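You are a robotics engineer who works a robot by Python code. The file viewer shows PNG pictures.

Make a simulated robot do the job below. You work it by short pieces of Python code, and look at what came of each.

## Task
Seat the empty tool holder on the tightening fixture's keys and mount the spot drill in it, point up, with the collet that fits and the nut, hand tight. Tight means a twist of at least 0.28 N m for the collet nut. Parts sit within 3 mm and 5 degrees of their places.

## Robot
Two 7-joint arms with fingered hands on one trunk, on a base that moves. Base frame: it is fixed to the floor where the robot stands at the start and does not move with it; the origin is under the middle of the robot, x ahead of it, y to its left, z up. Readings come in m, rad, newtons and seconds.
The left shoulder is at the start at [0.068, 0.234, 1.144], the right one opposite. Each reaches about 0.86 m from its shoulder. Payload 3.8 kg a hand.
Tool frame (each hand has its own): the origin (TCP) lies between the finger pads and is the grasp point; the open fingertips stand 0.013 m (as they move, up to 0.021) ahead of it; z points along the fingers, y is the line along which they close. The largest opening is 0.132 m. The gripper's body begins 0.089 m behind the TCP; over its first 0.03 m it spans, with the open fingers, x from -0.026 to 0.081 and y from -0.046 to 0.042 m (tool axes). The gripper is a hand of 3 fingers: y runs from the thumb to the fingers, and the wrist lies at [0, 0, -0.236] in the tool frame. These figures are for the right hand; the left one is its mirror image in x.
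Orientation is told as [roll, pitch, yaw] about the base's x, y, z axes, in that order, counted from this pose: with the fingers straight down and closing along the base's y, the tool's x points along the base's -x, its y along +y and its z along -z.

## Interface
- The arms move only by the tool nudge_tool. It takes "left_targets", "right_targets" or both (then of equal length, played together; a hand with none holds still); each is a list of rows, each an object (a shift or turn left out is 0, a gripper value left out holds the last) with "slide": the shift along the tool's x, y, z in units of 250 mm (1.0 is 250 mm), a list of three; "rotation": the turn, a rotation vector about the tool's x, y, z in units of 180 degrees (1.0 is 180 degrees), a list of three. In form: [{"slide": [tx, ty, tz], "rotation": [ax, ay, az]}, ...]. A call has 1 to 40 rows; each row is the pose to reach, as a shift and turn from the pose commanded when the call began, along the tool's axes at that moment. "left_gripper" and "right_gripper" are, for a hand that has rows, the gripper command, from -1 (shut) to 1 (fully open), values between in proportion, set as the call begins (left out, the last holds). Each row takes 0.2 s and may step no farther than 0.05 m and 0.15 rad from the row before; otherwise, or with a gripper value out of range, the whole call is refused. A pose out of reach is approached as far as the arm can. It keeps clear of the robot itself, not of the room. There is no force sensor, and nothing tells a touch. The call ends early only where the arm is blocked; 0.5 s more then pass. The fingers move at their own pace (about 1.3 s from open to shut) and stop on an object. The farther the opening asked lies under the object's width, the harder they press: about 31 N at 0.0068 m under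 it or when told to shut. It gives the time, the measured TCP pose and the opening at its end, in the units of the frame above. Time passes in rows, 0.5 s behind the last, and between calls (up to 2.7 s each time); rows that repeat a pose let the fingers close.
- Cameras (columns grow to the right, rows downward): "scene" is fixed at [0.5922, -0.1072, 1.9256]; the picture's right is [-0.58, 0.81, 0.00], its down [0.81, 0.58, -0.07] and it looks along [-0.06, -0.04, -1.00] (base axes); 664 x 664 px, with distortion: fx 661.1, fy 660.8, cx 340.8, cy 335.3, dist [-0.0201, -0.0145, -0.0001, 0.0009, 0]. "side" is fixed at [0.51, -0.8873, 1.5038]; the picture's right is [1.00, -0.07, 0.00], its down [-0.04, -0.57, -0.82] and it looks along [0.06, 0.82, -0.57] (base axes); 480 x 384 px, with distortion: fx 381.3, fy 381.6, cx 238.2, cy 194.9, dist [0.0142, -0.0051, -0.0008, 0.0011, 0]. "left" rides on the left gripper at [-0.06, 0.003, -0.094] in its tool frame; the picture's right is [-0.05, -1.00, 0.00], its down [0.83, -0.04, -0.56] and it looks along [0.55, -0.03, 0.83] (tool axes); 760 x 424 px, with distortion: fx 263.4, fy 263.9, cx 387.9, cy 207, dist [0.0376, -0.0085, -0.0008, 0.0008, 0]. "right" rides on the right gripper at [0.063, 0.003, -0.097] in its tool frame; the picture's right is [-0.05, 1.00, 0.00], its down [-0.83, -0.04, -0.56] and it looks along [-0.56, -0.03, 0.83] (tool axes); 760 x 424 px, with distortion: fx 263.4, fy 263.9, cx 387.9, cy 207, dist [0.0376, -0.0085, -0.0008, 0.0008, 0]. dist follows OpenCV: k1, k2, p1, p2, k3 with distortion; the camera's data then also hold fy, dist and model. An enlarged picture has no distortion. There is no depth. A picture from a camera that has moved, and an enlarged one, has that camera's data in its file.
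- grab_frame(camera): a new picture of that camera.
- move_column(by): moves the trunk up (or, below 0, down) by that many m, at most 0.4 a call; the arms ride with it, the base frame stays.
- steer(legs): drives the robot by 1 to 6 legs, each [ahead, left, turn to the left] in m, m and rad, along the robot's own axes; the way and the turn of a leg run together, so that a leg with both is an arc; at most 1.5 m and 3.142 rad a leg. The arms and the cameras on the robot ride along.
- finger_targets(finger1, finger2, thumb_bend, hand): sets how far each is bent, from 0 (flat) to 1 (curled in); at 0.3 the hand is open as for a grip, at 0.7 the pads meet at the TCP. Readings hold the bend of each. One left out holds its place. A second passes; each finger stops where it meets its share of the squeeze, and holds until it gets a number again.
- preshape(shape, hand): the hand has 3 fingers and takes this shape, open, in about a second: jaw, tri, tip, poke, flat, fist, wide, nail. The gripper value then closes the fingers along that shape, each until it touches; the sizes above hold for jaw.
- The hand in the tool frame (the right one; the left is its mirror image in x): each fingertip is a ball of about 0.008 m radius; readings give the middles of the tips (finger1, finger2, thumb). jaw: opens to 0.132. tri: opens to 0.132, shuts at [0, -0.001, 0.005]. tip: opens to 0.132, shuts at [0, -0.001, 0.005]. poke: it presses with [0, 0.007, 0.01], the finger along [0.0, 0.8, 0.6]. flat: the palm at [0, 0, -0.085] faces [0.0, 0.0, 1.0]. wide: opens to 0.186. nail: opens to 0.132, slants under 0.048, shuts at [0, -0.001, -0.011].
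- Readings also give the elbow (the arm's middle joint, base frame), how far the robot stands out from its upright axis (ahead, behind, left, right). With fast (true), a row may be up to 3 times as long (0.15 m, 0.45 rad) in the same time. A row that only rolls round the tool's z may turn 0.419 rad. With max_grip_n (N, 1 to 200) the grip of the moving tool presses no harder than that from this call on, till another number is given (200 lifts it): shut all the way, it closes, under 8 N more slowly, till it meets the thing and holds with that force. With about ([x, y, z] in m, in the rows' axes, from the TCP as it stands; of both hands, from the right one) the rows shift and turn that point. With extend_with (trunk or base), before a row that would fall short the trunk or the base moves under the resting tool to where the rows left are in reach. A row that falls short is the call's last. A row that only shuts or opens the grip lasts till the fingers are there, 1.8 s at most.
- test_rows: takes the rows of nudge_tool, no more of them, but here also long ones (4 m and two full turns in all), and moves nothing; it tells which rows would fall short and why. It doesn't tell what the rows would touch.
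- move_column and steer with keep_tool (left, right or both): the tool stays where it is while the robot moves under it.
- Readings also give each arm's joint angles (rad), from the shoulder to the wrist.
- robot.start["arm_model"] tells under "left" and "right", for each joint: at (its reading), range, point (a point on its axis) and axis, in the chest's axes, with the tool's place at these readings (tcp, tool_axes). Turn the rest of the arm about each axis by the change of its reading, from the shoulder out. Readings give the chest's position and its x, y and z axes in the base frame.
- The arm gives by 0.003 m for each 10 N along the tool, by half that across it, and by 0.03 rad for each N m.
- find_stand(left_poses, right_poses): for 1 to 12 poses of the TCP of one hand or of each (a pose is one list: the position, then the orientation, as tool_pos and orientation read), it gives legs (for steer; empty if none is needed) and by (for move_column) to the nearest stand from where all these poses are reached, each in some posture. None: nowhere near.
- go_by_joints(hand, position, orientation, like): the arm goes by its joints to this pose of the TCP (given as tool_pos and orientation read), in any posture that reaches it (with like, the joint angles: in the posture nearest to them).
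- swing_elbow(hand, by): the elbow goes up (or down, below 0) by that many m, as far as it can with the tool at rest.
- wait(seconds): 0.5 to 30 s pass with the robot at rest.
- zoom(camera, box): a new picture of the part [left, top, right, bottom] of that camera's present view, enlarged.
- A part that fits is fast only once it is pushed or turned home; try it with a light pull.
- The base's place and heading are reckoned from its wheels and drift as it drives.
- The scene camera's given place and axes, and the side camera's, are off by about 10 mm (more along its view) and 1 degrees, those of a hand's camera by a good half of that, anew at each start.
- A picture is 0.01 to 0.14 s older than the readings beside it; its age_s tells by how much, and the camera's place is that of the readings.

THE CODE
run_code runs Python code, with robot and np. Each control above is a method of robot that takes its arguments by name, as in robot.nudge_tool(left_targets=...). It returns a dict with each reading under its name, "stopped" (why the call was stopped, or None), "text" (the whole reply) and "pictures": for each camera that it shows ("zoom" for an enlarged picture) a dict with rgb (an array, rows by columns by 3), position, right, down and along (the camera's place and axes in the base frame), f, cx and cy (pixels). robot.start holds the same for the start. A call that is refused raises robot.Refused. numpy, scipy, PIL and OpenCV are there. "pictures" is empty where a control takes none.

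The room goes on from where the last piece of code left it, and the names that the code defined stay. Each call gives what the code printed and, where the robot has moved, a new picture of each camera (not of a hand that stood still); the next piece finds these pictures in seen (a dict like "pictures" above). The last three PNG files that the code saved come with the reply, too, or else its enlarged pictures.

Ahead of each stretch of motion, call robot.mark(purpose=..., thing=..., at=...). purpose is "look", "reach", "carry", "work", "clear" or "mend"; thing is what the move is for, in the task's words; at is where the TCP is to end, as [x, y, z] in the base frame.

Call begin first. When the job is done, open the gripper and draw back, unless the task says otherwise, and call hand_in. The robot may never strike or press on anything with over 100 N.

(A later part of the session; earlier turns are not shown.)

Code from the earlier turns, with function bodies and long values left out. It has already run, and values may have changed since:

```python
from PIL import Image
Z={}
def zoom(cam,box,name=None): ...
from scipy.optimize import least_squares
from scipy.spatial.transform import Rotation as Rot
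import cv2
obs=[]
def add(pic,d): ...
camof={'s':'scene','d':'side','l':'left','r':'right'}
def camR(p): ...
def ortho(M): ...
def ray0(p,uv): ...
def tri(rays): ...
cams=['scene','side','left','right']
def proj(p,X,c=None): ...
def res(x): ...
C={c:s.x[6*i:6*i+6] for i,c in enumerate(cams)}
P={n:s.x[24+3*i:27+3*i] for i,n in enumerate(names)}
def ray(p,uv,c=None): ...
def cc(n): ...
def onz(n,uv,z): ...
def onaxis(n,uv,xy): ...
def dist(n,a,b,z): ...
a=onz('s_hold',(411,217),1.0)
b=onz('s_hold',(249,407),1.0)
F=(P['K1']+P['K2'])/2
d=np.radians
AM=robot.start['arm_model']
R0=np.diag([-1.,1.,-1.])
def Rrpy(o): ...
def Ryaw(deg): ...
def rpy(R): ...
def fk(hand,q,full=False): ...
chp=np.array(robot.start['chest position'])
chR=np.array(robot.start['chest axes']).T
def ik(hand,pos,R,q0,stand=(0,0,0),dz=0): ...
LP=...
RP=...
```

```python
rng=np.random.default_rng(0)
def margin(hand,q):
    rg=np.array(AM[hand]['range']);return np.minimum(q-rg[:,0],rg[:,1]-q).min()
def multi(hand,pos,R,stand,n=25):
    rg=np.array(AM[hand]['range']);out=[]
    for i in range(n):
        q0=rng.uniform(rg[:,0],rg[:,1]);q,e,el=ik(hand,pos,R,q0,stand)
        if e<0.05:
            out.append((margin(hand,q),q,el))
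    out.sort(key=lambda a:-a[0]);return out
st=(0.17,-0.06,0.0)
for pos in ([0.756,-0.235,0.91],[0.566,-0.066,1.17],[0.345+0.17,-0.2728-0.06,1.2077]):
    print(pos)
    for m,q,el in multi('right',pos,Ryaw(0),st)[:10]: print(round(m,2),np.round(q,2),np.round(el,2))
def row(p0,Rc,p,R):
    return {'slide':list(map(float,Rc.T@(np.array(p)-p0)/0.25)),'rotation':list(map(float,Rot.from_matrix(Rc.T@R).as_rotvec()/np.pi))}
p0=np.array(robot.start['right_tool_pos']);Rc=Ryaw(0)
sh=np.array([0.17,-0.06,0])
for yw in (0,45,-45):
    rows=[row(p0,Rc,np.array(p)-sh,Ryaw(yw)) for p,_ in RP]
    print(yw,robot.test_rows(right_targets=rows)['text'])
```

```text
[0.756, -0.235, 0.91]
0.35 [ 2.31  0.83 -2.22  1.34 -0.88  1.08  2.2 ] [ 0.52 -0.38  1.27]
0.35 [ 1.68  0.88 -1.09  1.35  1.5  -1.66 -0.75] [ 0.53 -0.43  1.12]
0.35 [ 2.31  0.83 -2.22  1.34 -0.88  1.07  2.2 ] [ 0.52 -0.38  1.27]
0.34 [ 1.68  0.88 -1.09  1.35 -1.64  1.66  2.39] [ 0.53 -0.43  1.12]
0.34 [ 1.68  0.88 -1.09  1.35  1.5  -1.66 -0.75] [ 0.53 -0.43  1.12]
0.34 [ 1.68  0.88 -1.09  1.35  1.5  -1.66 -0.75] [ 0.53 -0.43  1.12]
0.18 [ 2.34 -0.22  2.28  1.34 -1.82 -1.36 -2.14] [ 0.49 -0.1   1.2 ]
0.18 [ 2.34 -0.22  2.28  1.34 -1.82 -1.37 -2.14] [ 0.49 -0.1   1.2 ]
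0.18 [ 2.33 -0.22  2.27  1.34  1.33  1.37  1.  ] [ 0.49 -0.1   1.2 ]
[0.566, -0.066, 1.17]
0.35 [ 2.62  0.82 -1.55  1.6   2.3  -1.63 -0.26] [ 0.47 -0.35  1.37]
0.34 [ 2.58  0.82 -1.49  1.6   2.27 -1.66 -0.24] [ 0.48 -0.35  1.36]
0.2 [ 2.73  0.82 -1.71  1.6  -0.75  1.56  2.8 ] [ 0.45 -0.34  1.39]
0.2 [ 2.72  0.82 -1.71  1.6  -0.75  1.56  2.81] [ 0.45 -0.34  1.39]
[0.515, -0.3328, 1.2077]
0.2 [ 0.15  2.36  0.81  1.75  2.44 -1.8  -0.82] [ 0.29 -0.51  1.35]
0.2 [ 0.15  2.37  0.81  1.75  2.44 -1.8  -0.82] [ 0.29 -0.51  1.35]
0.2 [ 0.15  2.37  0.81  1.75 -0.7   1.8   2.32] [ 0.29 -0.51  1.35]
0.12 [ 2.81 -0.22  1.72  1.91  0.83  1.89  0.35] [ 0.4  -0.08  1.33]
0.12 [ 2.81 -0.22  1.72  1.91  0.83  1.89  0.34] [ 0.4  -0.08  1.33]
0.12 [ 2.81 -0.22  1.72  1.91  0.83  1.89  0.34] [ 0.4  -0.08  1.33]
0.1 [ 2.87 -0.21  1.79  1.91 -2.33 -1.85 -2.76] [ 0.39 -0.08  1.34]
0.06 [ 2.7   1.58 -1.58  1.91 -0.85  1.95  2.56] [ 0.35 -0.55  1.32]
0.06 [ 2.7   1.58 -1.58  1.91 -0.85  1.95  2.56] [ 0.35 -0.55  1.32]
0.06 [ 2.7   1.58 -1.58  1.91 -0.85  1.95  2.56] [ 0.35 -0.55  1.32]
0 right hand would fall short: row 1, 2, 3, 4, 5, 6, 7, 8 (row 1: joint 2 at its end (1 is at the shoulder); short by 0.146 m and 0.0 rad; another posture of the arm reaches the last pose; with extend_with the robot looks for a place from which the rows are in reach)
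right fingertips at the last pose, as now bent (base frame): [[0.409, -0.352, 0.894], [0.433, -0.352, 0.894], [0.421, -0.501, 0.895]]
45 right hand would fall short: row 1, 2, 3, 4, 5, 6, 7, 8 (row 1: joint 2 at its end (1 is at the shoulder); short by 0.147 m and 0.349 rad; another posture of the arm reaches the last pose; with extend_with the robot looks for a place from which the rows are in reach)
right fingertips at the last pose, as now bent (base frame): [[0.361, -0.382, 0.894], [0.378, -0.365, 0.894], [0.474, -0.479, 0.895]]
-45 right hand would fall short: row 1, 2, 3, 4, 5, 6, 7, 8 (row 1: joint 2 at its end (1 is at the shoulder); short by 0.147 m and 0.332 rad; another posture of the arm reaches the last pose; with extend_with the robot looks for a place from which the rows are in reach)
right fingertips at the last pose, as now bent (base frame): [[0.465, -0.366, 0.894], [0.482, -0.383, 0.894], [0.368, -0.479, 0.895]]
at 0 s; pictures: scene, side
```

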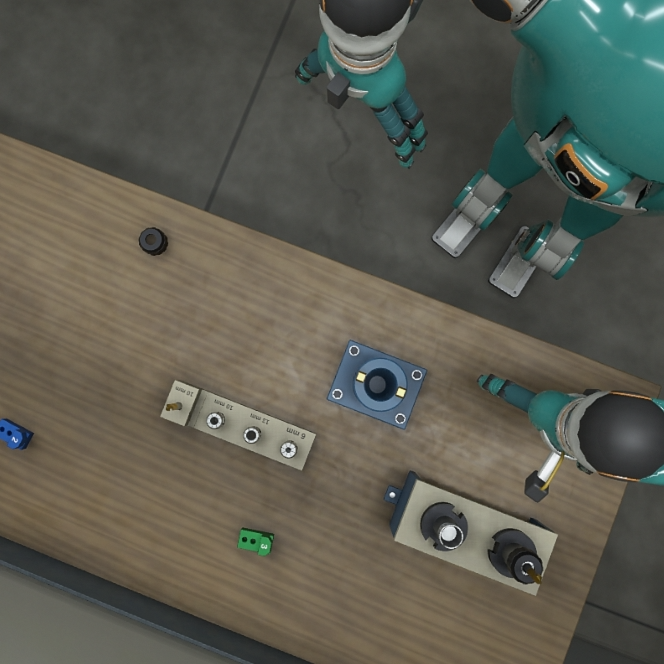

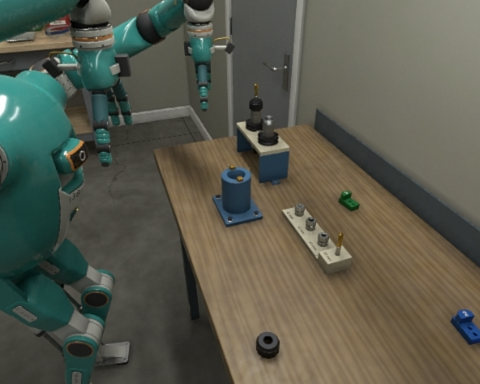

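```python
RP=[([0.756,-0.235,1.02],105),([0.756,-0.235,0.91],105),([0.566,-0.066,1.13],105),([0.566,-0.066,1.06],105),([0.771,-0.294,1.03],105),([0.771,-0.294,0.95],105),([0.72,-0.24,1.15],105),([0.566,-0.066,1.17],105),([0.58,-0.3,1.05],200),([0.591,-0.487,0.9],270),([0.58,-0.3,1.1],290),([0.566,-0.066,1.17],300),([0.566,-0.066,1.06],300),([0.566,-0.066,1.06],200),([0.566,-0.066,1.06],100),([0.566,-0.066,1.06],0)]
for stand in [(0.15,-0.04,0),(0.16,-0.02,0)]:
    print(stand)
    for hand,PP,q in(('left',LP,np.array(robot.start['left_joint angles'])),('right',RP,np.array([2.35,0.85,-1.9,1.3,-0.9,1.3,0.4]))):
        for pos,yw in PP:
            q,e,el=ik(hand,pos,Ryaw(yw),q,stand);print(hand,pos,yw,np.round(q,2),round(e,3),np.round(el,2))
```

```text
(0.15, -0.04, 0)
left [0.673, 0.119, 1.14] -5 [ 2.5   1.03 -1.76  1.38 -0.97  1.66 -0.85] 0.0 [0.45 0.32 1.33]
left [0.673, 0.119, 1.03] -5 [ 2.36  1.06 -1.81  1.59 -1.07  1.42 -0.77] 0.0 [0.47 0.33 1.3 ]
left [0.673, 0.119, 1.145] -5 [ 2.53  1.02 -1.79  1.37 -0.95  1.66 -0.86] 0.0 [0.45 0.31 1.34]
left [0.566, -0.066, 1.15] -75 [ 2.53  0.71 -1.49  1.49 -0.92  1.64 -1.56] 0.0 [0.47 0.21 1.35]
left [0.566, -0.066, 1.035] -75 [ 2.39  0.71 -1.58  1.71 -1.07  1.41 -1.45] 0.0 [0.5  0.22 1.3 ]
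right [0.756, -0.235, 1.02] 105 [ 2.33  0.91 -1.98  1.16 -0.96  1.42  0.3 ] 0.0 [ 0.49 -0.37  1.28]
right [0.756, -0.235, 0.91] 105 [ 2.17  0.88 -2.02  1.24 -1.02  1.2   0.35] 0.0 [ 0.51 -0.38  1.24]
right [0.566, -0.066, 1.13] 105 [ 2.62  0.87 -1.69  1.67 -0.85  1.51  0.98] 0.0 [ 0.45 -0.34  1.36]
right [0.566, -0.066, 1.06] 105 [ 2.53  0.86 -1.74  1.8  -0.94  1.35  1.04] 0.0 [ 0.46 -0.34  1.34]
right [0.771, -0.294, 1.03] 105 [ 2.24  0.98 -1.85  1.04 -1.06  1.53  0.18] 0.0 [ 0.49 -0.4   1.27]
right [0.771, -0.294, 0.95] 105 [ 2.13  0.98 -1.87  1.13 -1.1   1.36  0.22] 0.0 [ 0.5  -0.41  1.23]
right [0.72, -0.24, 1.15] 105 [ 2.55  0.95 -1.98  1.11 -0.87  1.66  0.28] 0.0 [ 0.46 -0.37  1.34]
right [0.566, -0.066, 1.17] 105 [ 2.62  0.86 -1.6   1.57 -0.85  1.64  0.97] 0.0 [ 0.45 -0.34  1.37]
right [0.58, -0.3, 1.05] 200 [ 2.28  1.5  -1.61  1.98 -1.14  1.57 -0.99] 0.0 [ 0.38 -0.52  1.27]
right [0.591, -0.487, 0.9] 270 [ 1.34  1.74 -1.1   1.81 -1.4   1.37 -2.72] 0.001 [ 0.31 -0.58  1.19]
right [0.58, -0.3, 1.1] 290 [ 2.43  1.48 -1.66  1.89 -1.06  1.66 -2.6 ] 0.0 [ 0.37 -0.51  1.29]
right [0.566, -0.066, 1.17] 300 [ 2.59  0.86 -1.56  1.57 -0.87  1.66 -2.42] 0.0 [ 0.45 -0.34  1.36]
right [0.566, -0.066, 1.06] 300 [ 2.45  0.87 -1.63  1.8  -1.01  1.42 -2.32] 0.0 [ 0.48 -0.35  1.33]
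right [0.566, -0.066, 1.06] 200 [ 2.62  0.84 -1.85  1.8  -0.88  1.29 -0.67] 0.0 [ 0.45 -0.33  1.36]
right [0.566, -0.066, 1.06] 100 [ 2.62  0.84 -1.85  1.8  -0.87  1.29  1.07] 0.0 [ 0.45 -0.33  1.36]
right [0.566, -0.066, 1.06] 0 [ 2.7   0.82 -1.97  1.8  -0.8   1.22  2.76] 0.002 [ 0.44 -0.32  1.38]
(0.16, -0.02, 0)
left [0.673, 0.119, 1.14] -5 [ 2.49  1.01 -1.72  1.41 -0.97  1.66 -0.78] 0.0 [0.46 0.33 1.33]
left [0.673, 0.119, 1.03] -5 [ 2.35  1.04 -1.77  1.62 -1.08  1.42 -0.7 ] 0.0 [0.48 0.35 1.3 ]
left [0.673, 0.119, 1.145] -5 [ 2.52  1.   -1.75  1.4  -0.95  1.66 -0.8 ] 0.0 [0.46 0.33 1.34]
left [0.566, -0.066, 1.15] -75 [ 2.53  0.66 -1.45  1.47 -0.93  1.65 -1.51] 0.0 [0.48 0.22 1.34]
left [0.566, -0.066, 1.035] -75 [ 2.38  0.66 -1.54  1.69 -1.08  1.42 -1.41] 0.0 [0.51 0.23 1.3 ]
right [0.756, -0.235, 1.02] 105 [ 2.34  0.97 -1.99  1.23 -0.97  1.41  0.3 ] 0.0 [ 0.49 -0.37  1.29]
right [0.756, -0.235, 0.91] 105 [ 2.18  0.95 -2.03  1.31 -1.04  1.19  0.35] 0.0 [ 0.51 -0.38  1.24]
right [0.566, -0.066, 1.13] 105 [ 2.62  0.94 -1.68  1.74 -0.86  1.51  0.99] 0.0 [ 0.45 -0.34  1.36]
right [0.566, -0.066, 1.06] 105 [ 2.53  0.93 -1.73  1.87 -0.96  1.36  1.05] 0.0 [ 0.47 -0.34  1.34]
right [0.771, -0.294, 1.03] 105 [ 2.24  1.05 -1.84  1.11 -1.08  1.52  0.18] 0.0 [ 0.49 -0.4   1.27]
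right [0.771, -0.294, 0.95] 105 [ 2.12  1.05 -1.87  1.19 -1.12  1.36  0.22] 0.0 [ 0.5  -0.41  1.24]
right [0.72, -0.24, 1.15] 105 [ 2.56  1.02 -1.98  1.18 -0.9   1.66  0.28] 0.0 [ 0.46 -0.37  1.34]
right [0.566, -0.066, 1.17] 105 [ 2.62  0.93 -1.59  1.65 -0.85  1.64  0.98] 0.0 [ 0.45 -0.34  1.37]
right [0.58, -0.3, 1.05] 200 [ 2.3   1.57 -1.63  2.01 -1.15  1.59 -1.03] 0.0 [ 0.37 -0.51  1.27]
right [0.591, -0.487, 0.9] 270 [ 0.76  1.67 -0.41  1.78 -1.49  1.52 -2.76] 0.001 [ 0.3  -0.57  1.15]
right [0.58, -0.3, 1.1] 290 [ 2.47  1.55 -1.7   1.92 -1.06  1.67 -2.63] 0.0 [ 0.37 -0.51  1.29]
right [0.566, -0.066, 1.17] 300 [ 2.61  0.93 -1.58  1.65 -0.85  1.65 -2.42] 0.0 [ 0.45 -0.34  1.36]
right [0.566, -0.066, 1.06] 300 [ 2.47  0.94 -1.65  1.88 -1.    1.4  -2.32] 0.0 [ 0.48 -0.35  1.33]
right [0.566, -0.066, 1.06] 200 [ 2.62  0.91 -1.85  1.87 -0.9   1.29 -0.66] 0.0 [ 0.46 -0.34  1.36]
right [0.566, -0.066, 1.06] 100 [ 2.62  0.91 -1.85  1.87 -0.9   1.29  1.09] 0.0 [ 0.46 -0.34  1.36]
right [0.566, -0.066, 1.06] 0 [ 2.71  0.89 -1.97  1.87 -0.82  1.22  2.77] 0.002 [ 0.44 -0.33  1.38]
at 0 s; pictures: none, as the robot has not moved
```

```python
LOG=[]
def show(r,keys=None):
    for k in r:
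        if k in('pictures','text','arm_model'): continue
        if keys is None or any(s in k for s in keys): print(k,r[k])
robot.mark(purpose='reach',thing='empty tool holder',at=[0.646,0.06,1.136])
r=robot.steer(legs=[[0.15,-0.04,0.0]])
LAST=r
show(r)
```

```text
stopped None
clock 2.0
left_tool_pos [0.6443, 0.0625, 1.1364]
left_orientation [0.0, 0.001, 0.001]
left_finger_gap 0.1318
left_shape jaw
left_bend [0.3, 0.3, 0.3]
left_fingertips [[-0.0114, 0.0751, 0.0047], [0.0124, 0.0743, 0.0055], [0.0006, -0.0756, 0.0041]]
left_joint angles [2.157, 0.901, -1.119, 1.45, -1.253, 1.927, -0.449]
left_elbow [0.503, 0.2973, 1.2578]
right_tool_pos [0.4931, -0.3112, 1.2065]
right_orientation [0.0, -0.002, 0.0]
right_finger_gap 0.1318
right_shape jaw
right_bend [0.3, 0.3, 0.3]
right_fingertips [[0.0125, 0.0739, 0.0055], [-0.0124, 0.0735, 0.0051], [0.0001, -0.0747, 0.0037]]
right_joint angles [0.229, 2.403, 0.695, 1.761, -0.665, 1.765, 2.281]
right_elbow [0.2616, -0.4853, 1.363]
trunk travel left (down, up) [-0.425, 0.057]
robot x, y, heading [0.1509, -0.0383, 0.004]
stands out [0.584, 0.28, 0.409, 0.526]
chest position [0.1702, -0.0392, 1.1285]
chest axes [[0.9397, 0.0008, -0.342], [-0.0009, 1.0, -0.0001], [0.342, 0.0004, 0.9397]]
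at 2 s; pictures: scene, right, left, side
```

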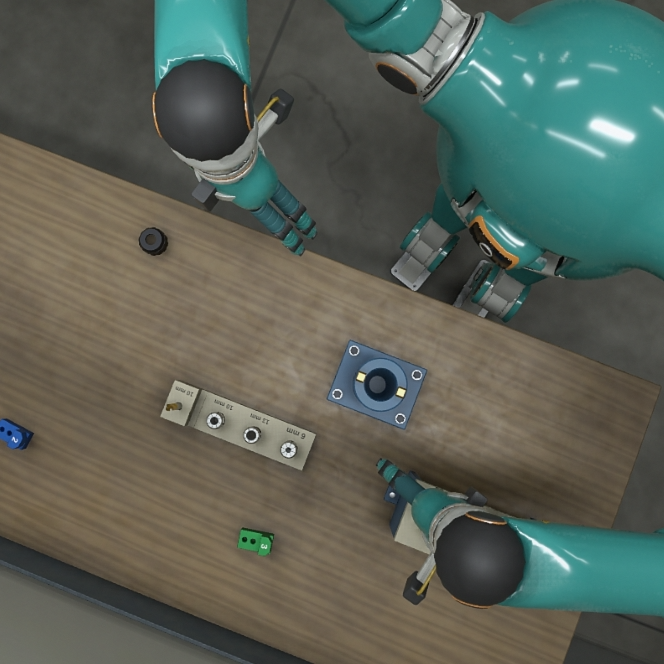

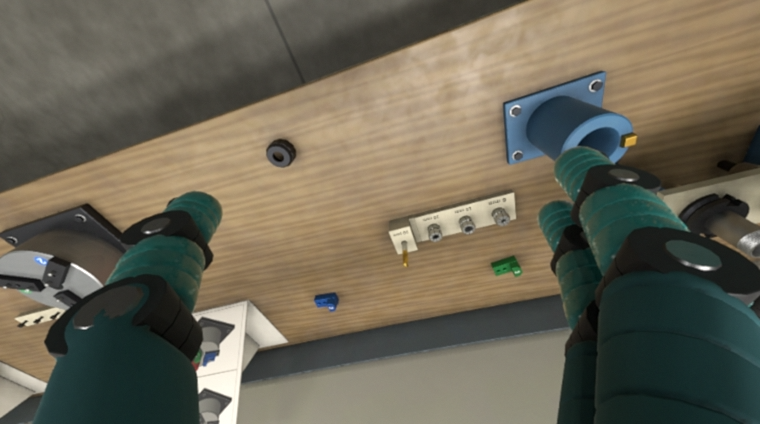

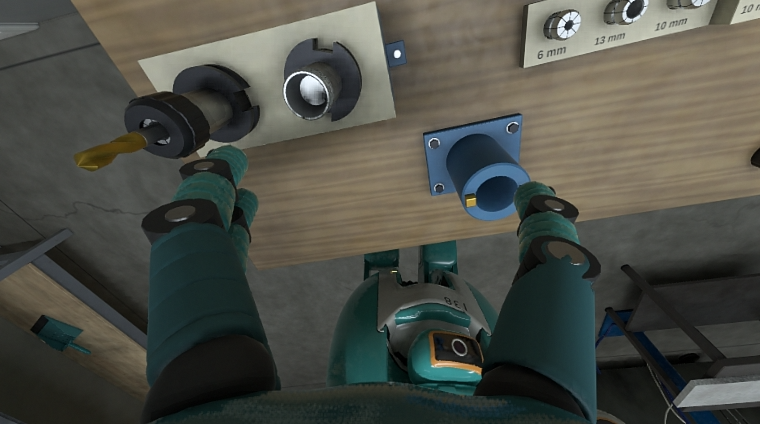

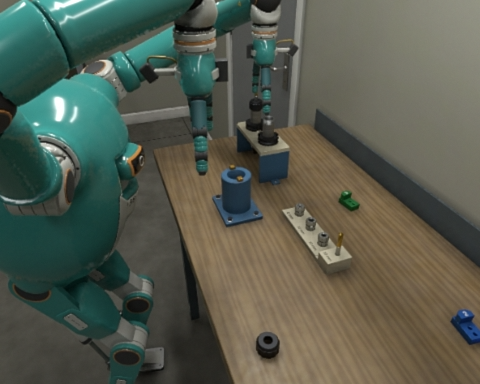

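```python
ST={}  # state at which each zoom was taken
def zoom(cam,box,name=None):
    r=robot.zoom(camera=cam,box=box)
    p=r['pictures']['zoom']
    if name:
        Z[name]=p; ST[name]=LAST
        Image.fromarray(p['rgb']).save(name+'.png')
    return p
zoom('left',[240,0,450,135],'l1_hold');zoom('left',[390,105,570,230],'l1_fix');zoom('left',[60,45,280,180],'l1_load');
```

```text
at 2 s; pictures: l1_hold.png, l1_fix.png, l1_load.png
```

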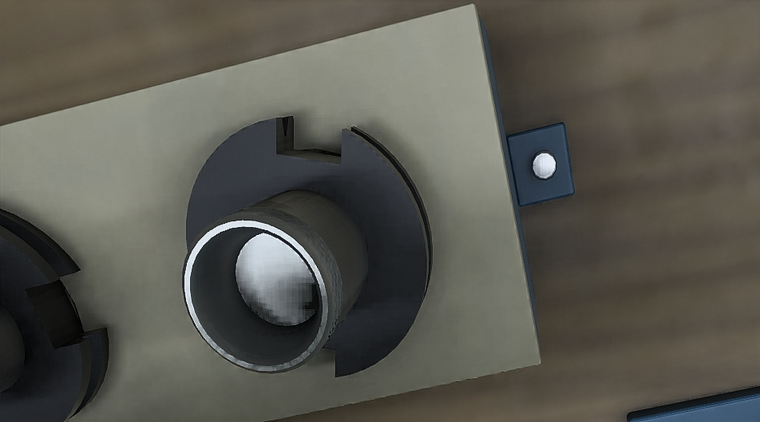

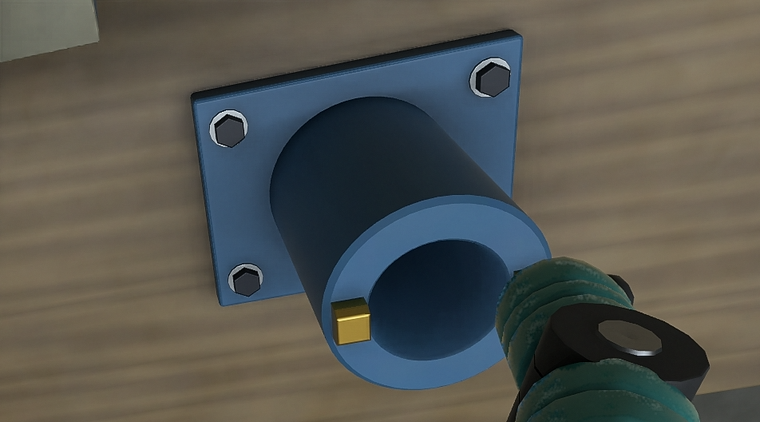

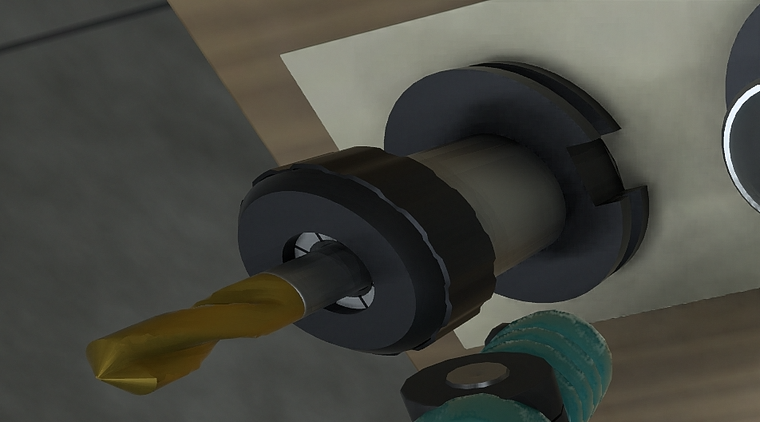

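```python
zoom('right',[380,185,530,275],'r1_tray');zoom('right',[480,60,660,175],'r1_fix');zoom('right',[220,118,345,188],'r1_nut');
```

```text
at 2 s; pictures: r1_tray.png, r1_fix.png, r1_nut.png
```

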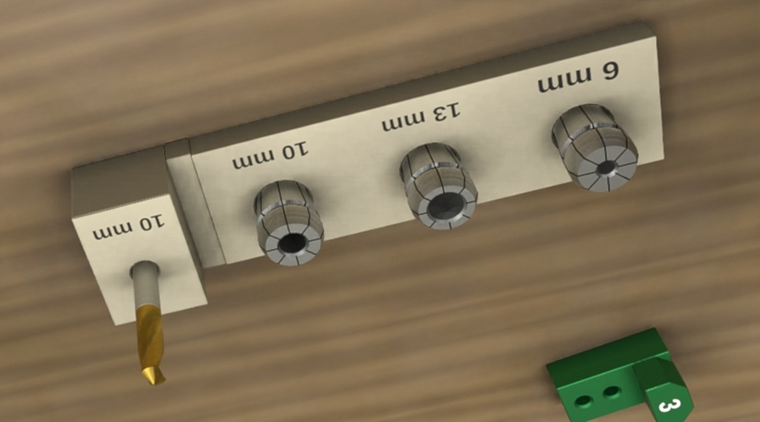

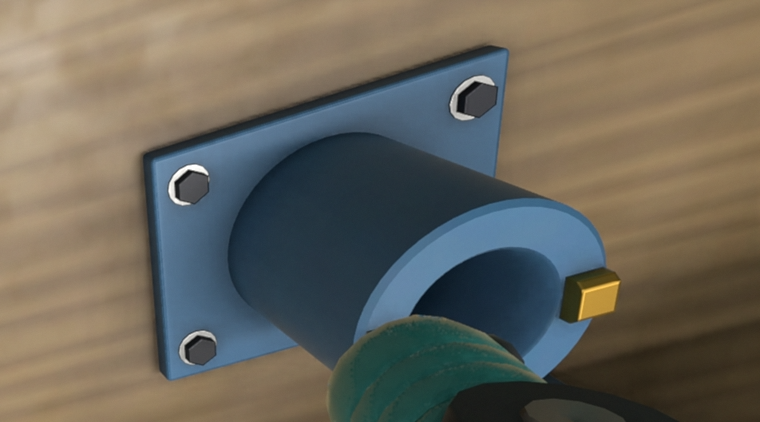

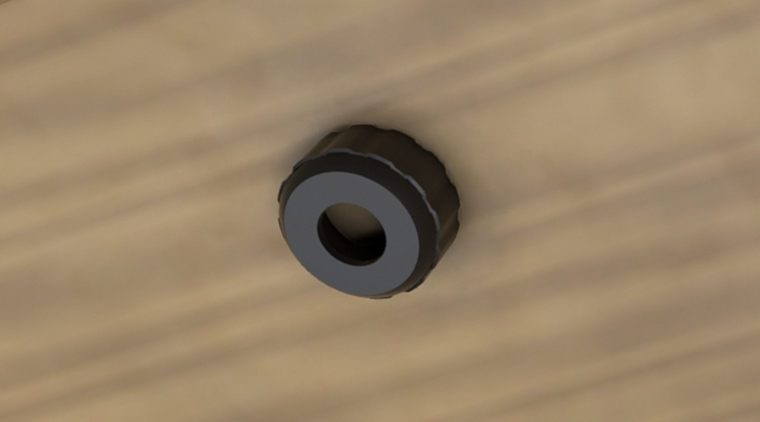

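```python
add('l1_hold',dict(H=(256,296),R1=(540,363),R2=(475,4),RB=(543,166),S1=(276,118),S2=(276,153),S3=(341,162),S4=(342,129),S5=(336,377)))
add('s_hold',dict(S1=(255,467),S2=(282,436),S3=(213,381),S4=(191,408),S5=(402,158)))
add('l1_fix',dict(B4=(494,79),B3=(230,131),B2=(247,281),K2=(353,330)))
add('l1_load',dict(D2=(96,378),R4=(280,54)));add('s_rack',dict(R4=(543,561)))
add('r1_tray',dict(C10=(292,243),C13=(446,206),C6=(607,167),D=(154,383),T1=(656,36),T2=(663,158),P1=(73,218),P2=(116,325),P3=(170,194),P4=(207,303)))
add('r1_fix',dict(B1=(194,187),B2=(480,99),B4=(201,350),K2=(600,300)))
add('r1_nut',dict(N=(352,234)))
obs=[o for o in obs if not(o[0]=='s_rack' and o[1]=='D2')]
TOBS=[]  # (pic, hand, stop, point in tool frame, uv, sigma)
STOPS={}
LEVEL=[['B1','B2','B3','B4'],['K1','K2'],['C10','C13','C6'],['P1','P2','P3','P4'],['R1','R2','R3','R4'],['T1','T2'],['S1','S2','S3','S4','S5']]
def stop_of(pic):
    t=pic.split('_')[0]; return t if t[0] in 'lr' else None
def campose(pic,C,E,DR):
    p=Z[pic];R=ortho(camR(p));o=np.array(p['position'],float);c=C[camof[pic[0]]]
    o=o+R@c[:3];R=R@Rot.from_rotvec(c[3:6]).as_matrix()
    st=stop_of(pic)
    if st in E:
        e=E[st];o=o+e[:3];R=Rot.from_rotvec(e[3:]).as_matrix()@R
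    if st in('l','r'):
        Rz=Rot.from_euler('z',DR[2]).as_matrix();o=Rz@o+np.array([DR[0],DR[1],0]);R=Rz@R
    return o,R
def pj(pic,X,pose=None):
    p=Z[pic];o,R=pose if pose is not None else campose(pic,C,E,DR);q=(np.asarray(X)-o)@R
    return np.stack([p['cx']+p['f']*q[...,0]/q[...,2],p['cy']+p['f']*q[...,1]/q[...,2]],-1)
def toolpose(r,hand): return np.array(r[hand+'_tool_pos']),Rrpy(r[hand+'_orientation'])
def BA(verbose=True):
    global C,E,DR,P,SD
    names=sorted({o[1] for o in obs});stops=sorted({stop_of(o[0]) for o in obs}-{None}|{t[2] for t in TOBS})
    pics=sorted({o[0] for o in obs}|{t[0] for t in TOBS})
    for n in names:
        if n not in P: P[n]=tri([ray0(Z[p],uv) for p,k,uv in obs if k==n])
    n0=27+6*len(stops)
    def unpack(x):
        return {c:x[6*i:6*i+6] for i,c in enumerate(cams)},{s:x[27+6*i:33+6*i] for i,s in enumerate(stops)},x[24:27],{n:x[n0+3*i:n0+3+3*i] for i,n in enumerate(names)}
    def res(x):
        C,E,DR,P=unpack(x);cp={p:campose(p,C,E,DR) for p in pics};r=[]
        for p,k,uv in obs: r+=list((pj(p,P[k],cp[p])-uv)/0.9)
        for p,hand,st,X,uv,sg in TOBS:
            tp,tR=toolpose(ST[p],hand);e=E[st]
            if stop_of(p)==st: W=tp+tR@X; pose=campose(p,C,{},np.zeros(3))
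            else: W=tp+e[:3]+tR@X; pose=cp[p]
            r+=list((pj(p,W,pose)-uv)/sg)
        for c in cams:
            s=1 if c in('scene','side') else 0.55
            r+=list(C[c][:3]/(np.array([.006,.006,.01])*s))+list(C[c][3:]/(0.011*s))
        for s in stops: r+=list(E[s][:3]/0.0006)+list(E[s][3:]/0.0015)
        r+=list(DR/np.array([.004,.004,.006]))
        for grp in LEVEL:
            zs=np.array([P[g][2] for g in grp]); r+=list((zs-zs.mean())/0.0002)
        for a,b in VERT: r+=list((P[a][:2]-P[b][:2])/0.0003)
        return np.array(r)
    x0=np.concatenate([C[c] for c in cams]+[DR]+[E.get(s,np.zeros(6)) for s in stops]+[P[n] for n in names])
    s=least_squares(res,x0,x_scale=0.01,loss='soft_l1',f_scale=2.5,max_nfev=15)
    C,E,DR,Pn=unpack(s.x);P.update(Pn)
    sd=np.sqrt(np.diag(np.linalg.inv(s.jac.T@s.jac)));SD={n:sd[n0+3*i:n0+3+3*i] for i,n in enumerate(names)}
    if verbose:
        for i,c in enumerate(cams): print(c,C[c],sd[6*i:6*i+6])
        print('drift',DR)
        for st in stops: print(st,E[st])
        for n in names:
            if n in('H','K1','K2','C10','D','N','D2','R1','T1','P1','B1') or n[0] in 'XYZ': print(n,P[n],SD[n])
        rr=s.fun[:2*len(obs)].reshape(-1,2);print('rms',np.sqrt((rr**2).mean()),[(obs[i][0],obs[i][1],np.round(rr[i],1)) for i in np.where(np.abs(rr).max(1)>2.2)[0]])
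        if TOBS: print(np.round(s.fun[2*len(obs):2*len(obs)+2*len(TOBS)],1))
E={};DR=np.zeros(3);VERT=[]
BA()
def overlay(pic,curves,name=None,scale=1):
    im=Z[pic]['rgb'].copy()
    if scale!=1: im=cv2.resize(im,None,fx=scale,fy=scale,interpolation=cv2.INTER_CUBIC)
    for cv_,col in curves:
        uv=(pj(pic,np.atleast_2d(cv_))+0.5)*scale-0.5
        for u in uv: cv2.circle(im,(int(round(u[0]*8)),int(round(u[1]*8))),6,col,-1,cv2.LINE_AA,3)
    Image.fromarray(im).save((name or pic+'_o')+'.png')
def circ(c,rad,n=48,R=np.eye(3)):
    a=np.linspace(0,2*np.pi,n,endpoint=False);return np.array(c)+(np.stack([np.cos(a),np.sin(a),0*a],1)*rad)@R.T
def ballrim(pic,c,rad):
    o,_=campose(pic,C,E,DR);dv=c-o;L=np.linalg.norm(dv);dv/=L;u=np.cross(dv,[0.3,0.5,0.1]);u/=np.linalg.norm(u)
    return circ(c-dv*rad*rad/L,rad*np.sqrt(1-(rad/L)**2),32,np.array([u,np.cross(dv,u),dv]).T)
def tips(r,hand):
    tp,tR=toolpose(r,hand);return [tp+tR@np.array(t) for t in r[hand+'_fingertips']]
zoom('left',[140,110,620,260],'l1_tips');zoom('right',[140,110,660,270],'r1_tips');zoom('side',[170,70,295,180],'d1_tips')
overlay('l1_tips',[(ballrim('l1_tips',t,0.008),(255,0,0)) for t in tips(LAST,'left')],scale=2)
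overlay('r1_tips',[(ballrim('r1_tips',t,0.008),(255,0,0)) for t in tips(LAST,'right')],scale=2)
overlay('d1_tips',[(ballrim('d1_tips',t,0.008),(255,0,0)) for t in tips(LAST,'right')+tips(LAST,'left')],scale=2)
```

```text
scene [-0.004   0.0019 -0.      0.0044 -0.0036 -0.0047] [0.0031 0.0032 0.0058 0.0034 0.0028 0.0035]
side [ 0.0007  0.0013  0.0001 -0.0001 -0.0004  0.0064] [0.0035 0.0038 0.0059 0.0031 0.0034 0.0032]
left [-0.0002  0.0038 -0.0164  0.0039  0.0031  0.0013] [0.0027 0.0031 0.0036 0.0033 0.0035 0.0037]
right [ 0.0003 -0.0036  0.0113  0.0055  0.004   0.0009] [0.0025 0.003  0.0033 0.0029 0.0033 0.0034]
drift [-0.0013  0.0008  0.0002]
l [ 0.0001 -0.0002  0.0002 -0.0002 -0.      0.0001]
l1 [-0.0003  0.0004  0.0007  0.0005 -0.0021  0.0009]
r [-0.0008  0.0005  0.0002  0.0003  0.0004  0.0004]
r1 [ 0.0015 -0.0009 -0.0003 -0.0006 -0.001  -0.0009]
B1 [ 0.5439 -0.126   0.8945] [0.0031 0.0025 0.0043]
C10 [ 0.756  -0.2349  0.9164] [0.0033 0.0026 0.0043]
D [ 0.7711 -0.2934  0.9735] [0.0033 0.0027 0.004 ]
D2 [0.6455 0.213  1.1234] [0.0033 0.004  0.0039]
H [0.672  0.1185 1.0549] [0.0032 0.0031 0.004 ]
K1 [ 0.5731 -0.0951  0.9956] [0.0029 0.0024 0.0039]
K2 [ 0.5578 -0.0367  0.9957] [0.003  0.0026 0.0039]
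N [ 0.5906 -0.4872  0.9031] [0.0031 0.0034 0.0042]
P1 [ 0.743  -0.3213  0.911 ] [0.0032 0.0028 0.0043]
R1 [0.6428 0.0537 0.9813] [0.0032 0.0029 0.0041]
T1 [ 0.6836 -0.0976  0.8903] [0.0032 0.0026 0.0044]
rms 5.361230510559442 [('d_fix', 'K2', array([ 1.1, -2.4])), ('s_rack', 'R2', array([-0.3, -7.5])), ('s_rack', 'RB', array([ 1.1, -3.4])), ('d_hold', 'R2', array([-2.8,  2.6])), ('s_hold', 'H', array([ -0.6, -13.1])), ('l1_hold', 'H', array([-0.3, -3.4])), ('l1_hold', 'R1', array([ 0.3, -4.2])), ('l1_hold', 'RB', array([ 0.4, -3.3])), ('l1_hold', 'S1', array([ 2.4, 32.5])), ('l1_hold', 'S2', array([ 1.7, 30.4])), ('l1_hold', 'S3', array([ 5.1, 23.3])), ('l1_hold', 'S4', array([ 5.2, 26.1])), ('l1_hold', 'S5', array([ 0.6, 18.7])), ('s_hold', 'S1', array([-1.7,  2.7])), ('s_hold', 'S2', array([-2.4,  1.8])), ('s_hold', 'S3', array([ 0.2, 16.9])), ('s_hold', 'S4', array([ 0.2, 21.9])), ('l1_fix', 'B4', array([ 0.9, -2.4])), ('l1_fix', 'B3', array([-0.1, -2.7])), ('l1_fix', 'K2', array([ 0.9, -5.3])), ('l1_load', 'D2', array([16.1, -0.7])), ('s_rack', 'R4', array([22.7, -4.4]))]
at 2 s; pictures: l1_tips_o.png, r1_tips_o.png, d1_tips_o.png
```

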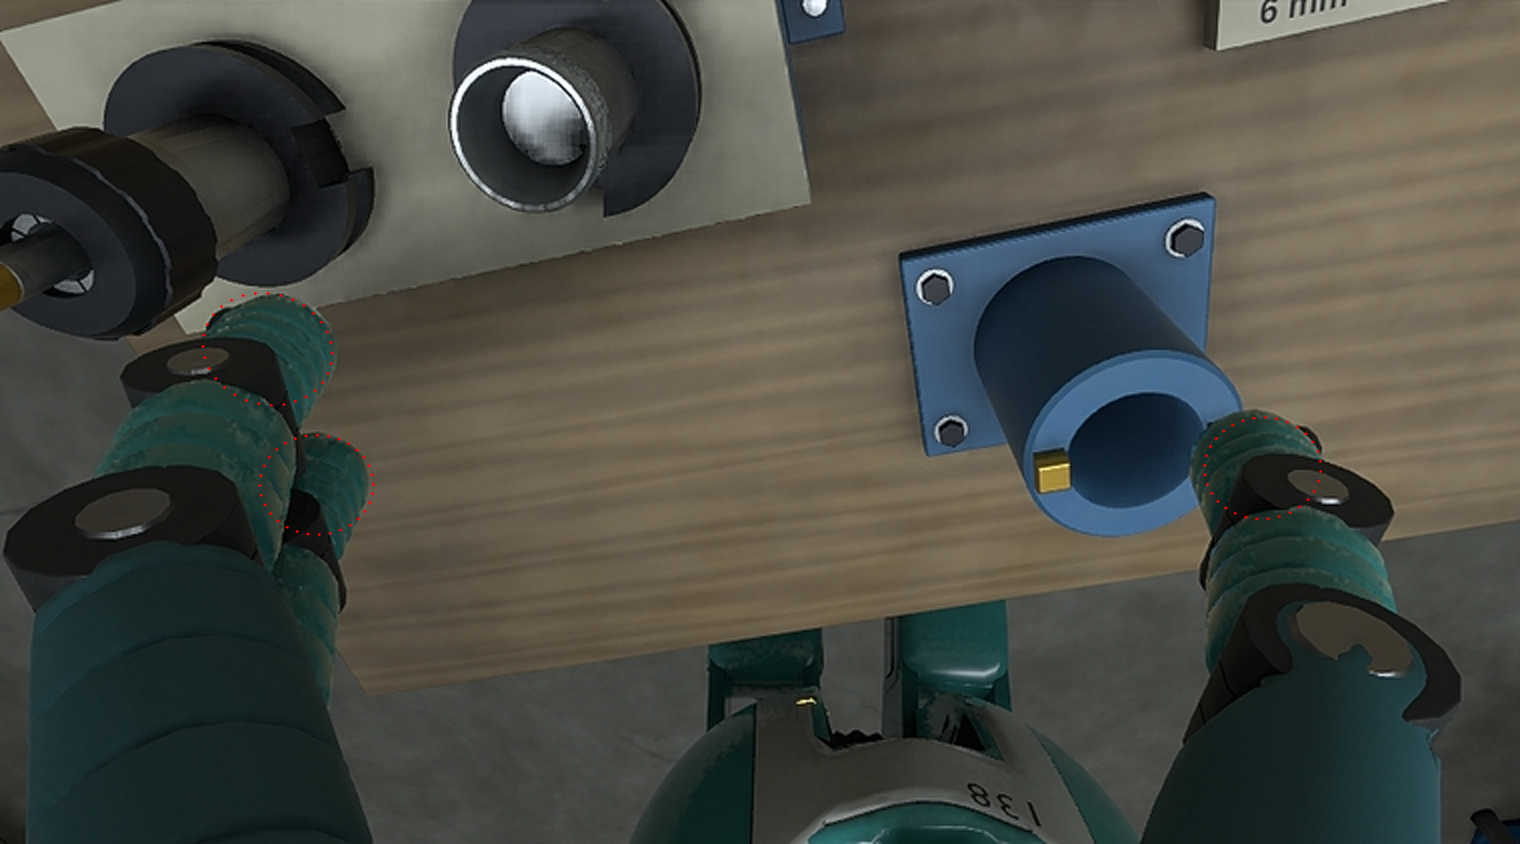

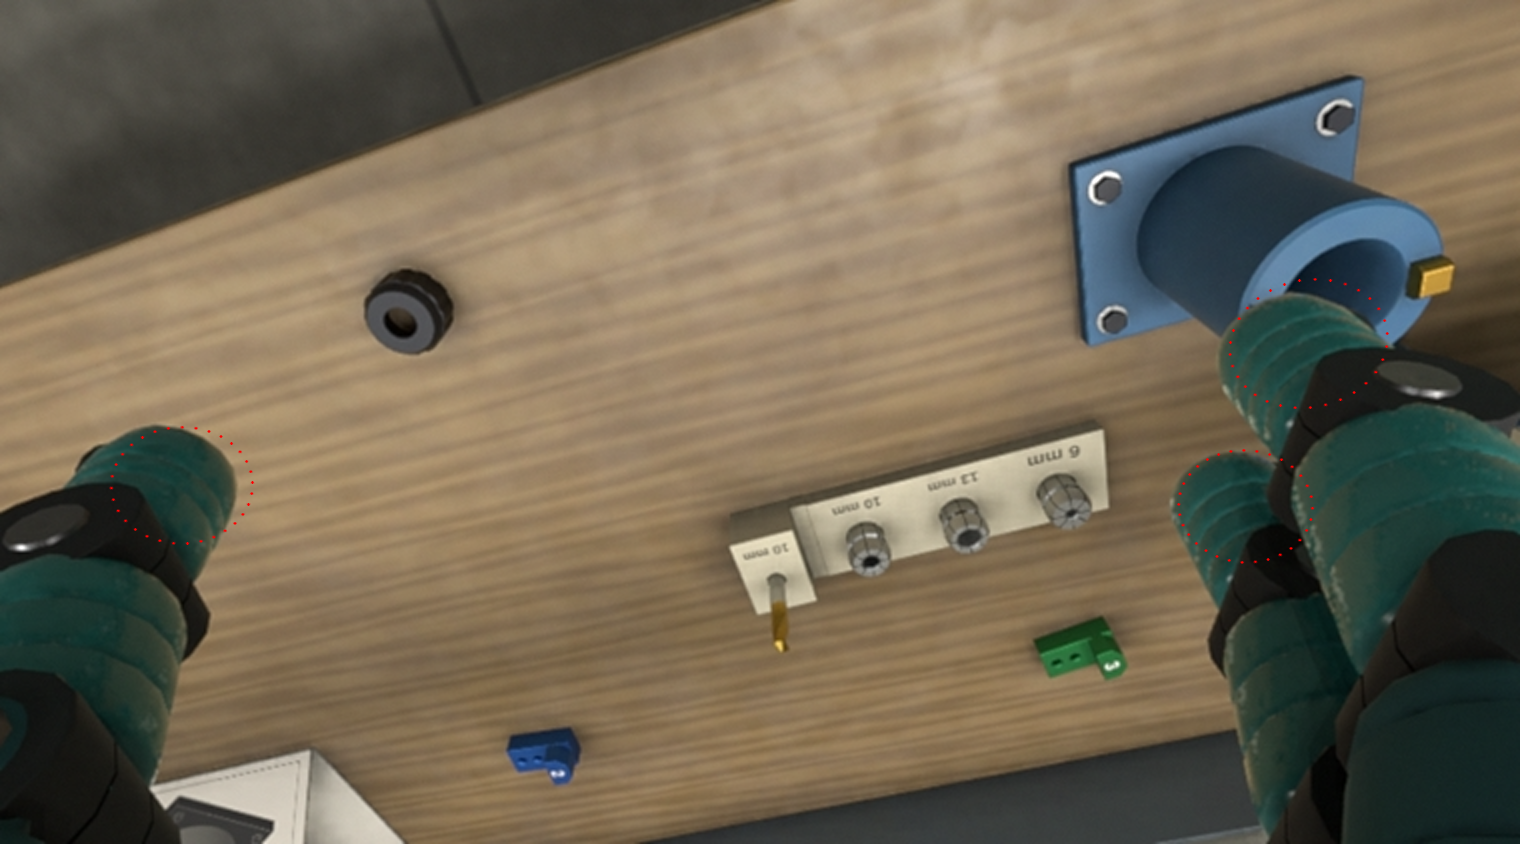

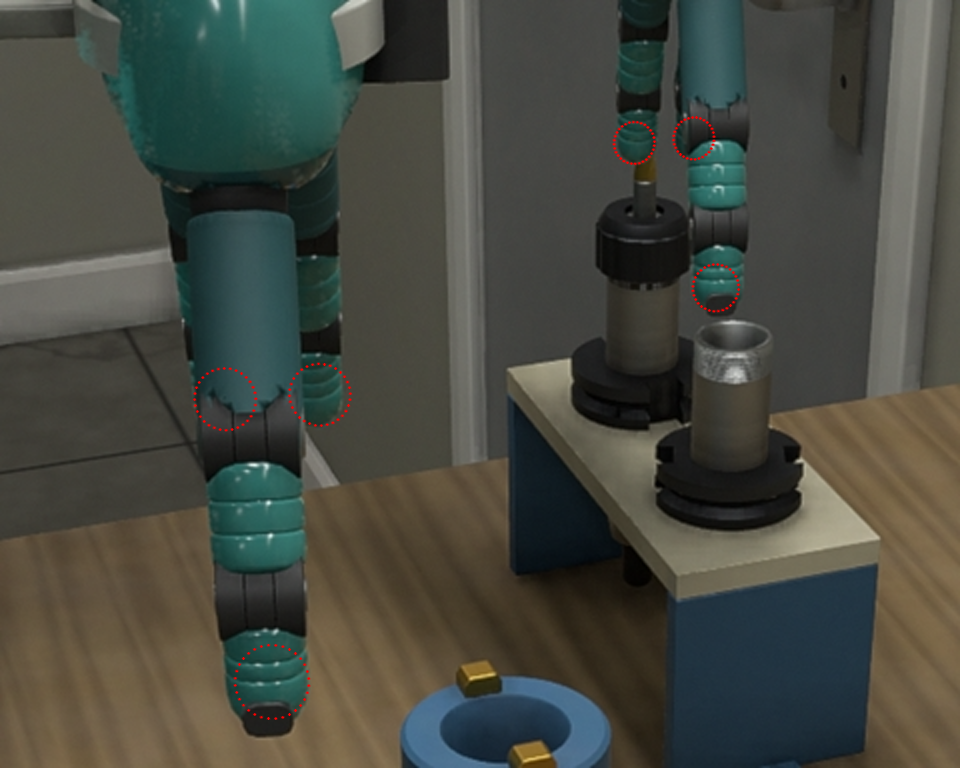

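```python
def BA(verbose=True):
    global C,E,DR,P,SD
    names=sorted({o[1] for o in obs});stops=sorted(({stop_of(o[0]) for o in obs}-{None})|{t[2] for t in TOBS})
    pics=sorted({o[0] for o in obs}|{t[0] for t in TOBS})
    for n in names:
        if n not in P: P[n]=tri([ray0(Z[p],uv) for p,k,uv in obs if k==n])
    n0=27+6*len(stops)
    byp={p:([names.index(k) for pp,k,uv in obs if pp==p],np.array([uv for pp,k,uv in obs if pp==p]),[i for i,o in enumerate(obs) if o[0]==p]) for p in pics}
    def unpack(x):
        return {c:x[6*i:6*i+6] for i,c in enumerate(cams)},{s:x[27+6*i:33+6*i] for i,s in enumerate(stops)},x[24:27],{n:x[n0+3*i:n0+3+3*i] for i,n in enumerate(names)}
    tw=[(lambda tp,tR:tp+tR@np.array(t[3]))(*toolpose(ST[t[0]],t[1])) for t in TOBS]
    def res(x):
        C,E,DR,P=unpack(x);cp={p:campose(p,C,E,DR) for p in pics};PA=x[n0:].reshape(-1,3);ro=np.zeros((len(obs),2))
        for p,(ids,uv,oi) in byp.items():
            if ids: ro[oi]=(pj(p,PA[ids],cp[p])-uv)/0.9
        r=list(ro.ravel())
        for (p,hand,st,X,uv,sg),W in zip(TOBS,tw):
            if stop_of(p)==st: pose=campose(p,C,{},np.zeros(3))
            else: W=W+E[st][:3]; pose=cp[p]
            r+=list((pj(p,W,pose)-uv)/sg)
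        for c in cams:
            s=1 if c in('scene','side') else 0.55
            r+=list(C[c][:3]/(np.array([.007,.007,.02])*s))+list(C[c][3:]/(0.011*s))
        for s in stops: r+=list(E[s][:3]/0.0006)+list(E[s][3:]/0.0015)
        r+=list(DR/np.array([.004,.004,.006]))
        for grp in LEVEL:
            zs=np.array([P[g][2] for g in grp]); r+=list((zs-zs.mean())/0.0002)
        for a,b in VERT: r+=list((P[a][:2]-P[b][:2])/0.0003)
        return np.array(r)
    x=np.concatenate([C[c] for c in cams]+[DR]+[E.get(s,np.zeros(6)) for s in stops]+[P[n] for n in names])
    for it in range(4):
        f=res(x);J=np.stack([(res(x+1e-6*e)-f)/1e-6 for e in np.eye(len(x))],1)
        w=np.ones(len(f)) if it==0 else 1/np.sqrt(np.maximum(1,np.abs(f)/2.5))
        x=x-np.linalg.lstsq(J*w[:,None],f*w,rcond=None)[0]
    f=res(x);C,E,DR,Pn=unpack(x);P.update(Pn)
    sd=np.sqrt(np.diag(np.linalg.inv(J.T@J)));SD={n:sd[n0+3*i:n0+3+3*i] for i,n in enumerate(names)}
    if verbose:
        for i,c in enumerate(cams): print(c,C[c],sd[6*i:6*i+6])
        print('drift',DR)
        for st in stops: print(st,E[st])
        for n in names:
            if n in('H','K1','K2','C10','D','N','D2','R1','T1','P1','B1','S1') or n[0] in 'XYZ': print(n,P[n],SD[n])
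        rr=f[:2*len(obs)].reshape(-1,2);print('rms',np.sqrt((rr**2).mean()),[(obs[i][0],obs[i][1],np.round(rr[i],1)) for i in np.where(np.abs(rr).max(1)>2.2)[0]])
        if TOBS: print(np.round(f[2*len(obs):2*len(obs)+2*len(TOBS)],1))
BA()
def tipsheet(cam,tag,hands,half):
    ims=[]
    for hand in hands:
        for i,t in enumerate(tips(LAST,hand)):
            Z[tag+'_f']=robot.grab_frame(camera=cam)['pictures'][cam]
            uv=pj(tag+'_f',t);H_,W_=Z[tag+'_f']['rgb'].shape[:2];hw=half*W_/H_
            nm=f'{tag}_t{hand[0]}{i}'
            Z[nm]=robot.zoom(camera=cam,box=[float(max(0,uv[0]-hw)),float(max(0,uv[1]-half)),float(min(W_,uv[0]+hw)),float(min(H_,uv[1]+half))])['pictures']['zoom'];ST[nm]=LAST
            im=Z[nm]['rgb'].copy()
            for u in pj(nm,ballrim(nm,t,0.008)): cv2.circle(im,(int(round(u[0])),int(round(u[1]))),1,(255,0,0),-1)
            print(nm,pj(nm,t));ims.append(im)
    return ims
a=tipsheet('left','l1',['left'],40);b=tipsheet('right','r1',['right'],40)
Image.fromarray(np.hstack([np.vstack(a),np.vstack(b)])).save('tips.png')
```

```text
scene [-0.0049 -0.0005  0.0041  0.0005 -0.0025 -0.0041] [0.0032 0.0032 0.0086 0.003  0.0025 0.0035]
side [0.0009 0.0003 0.003  0.0006 0.0005 0.0086] [0.0037 0.0039 0.0087 0.0023 0.0033 0.0029]
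left [ 0.0001  0.0018 -0.0194  0.0027  0.0011 -0.0002] [0.0032 0.0032 0.0042 0.0029 0.0029 0.0033]
right [ 0.0013 -0.0023  0.014   0.0041  0.0048  0.003 ] [0.003  0.0031 0.0041 0.0026 0.0032 0.0033]
drift [-0.0029  0.0015 -0.0006]
l [-0.0001 -0.0004 -0.0001 -0.0007 -0.0007 -0.0005]
l1 [0.     0.0004 0.0001 0.0007 0.0005 0.0005]
r [-0.      0.0004  0.0002  0.0007  0.0006  0.0011]
r1 [-0.     -0.0004 -0.0002 -0.0004 -0.0003 -0.0011]
B1 [ 0.545  -0.1249  0.8955] [0.0031 0.0027 0.0046]
C10 [ 0.7561 -0.2336  0.9173] [0.0035 0.003  0.0045]
D [ 0.771 -0.292  0.974] [0.0035 0.0032 0.0043]
D2 [0.648  0.2168 1.1239] [0.0033 0.0045 0.0041]
H [0.674  0.1193 1.0549] [0.0033 0.0037 0.0041]
K1 [ 0.5741 -0.0944  0.9966] [0.003  0.0027 0.0041]
K2 [ 0.5589 -0.0364  0.9966] [0.003  0.0029 0.0041]
N [ 0.5911 -0.4844  0.9032] [0.0032 0.0044 0.0046]
P1 [ 0.7431 -0.3196  0.9116] [0.0034 0.0033 0.0045]
R1 [0.6443 0.0541 0.9827] [0.0032 0.0033 0.0043]
S1 [0.705  0.1239 1.0037] [0.0034 0.0038 0.0043]
T1 [ 0.6843 -0.0967  0.8914] [0.0033 0.0028 0.0047]
rms 0.5795315093760719 []
l1_tl0 [366.3118 208.398 ]
l1_tl1 [369.2273 210.7928]
l1_tl2 [393.4624 210.5334]
r1_tr0 [404.3019 206.5095]
r1_tr1 [398.2093 211.2168]
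r1_tr2 [360.7398 210.8264]
at 2 s; pictures: tips.png
```

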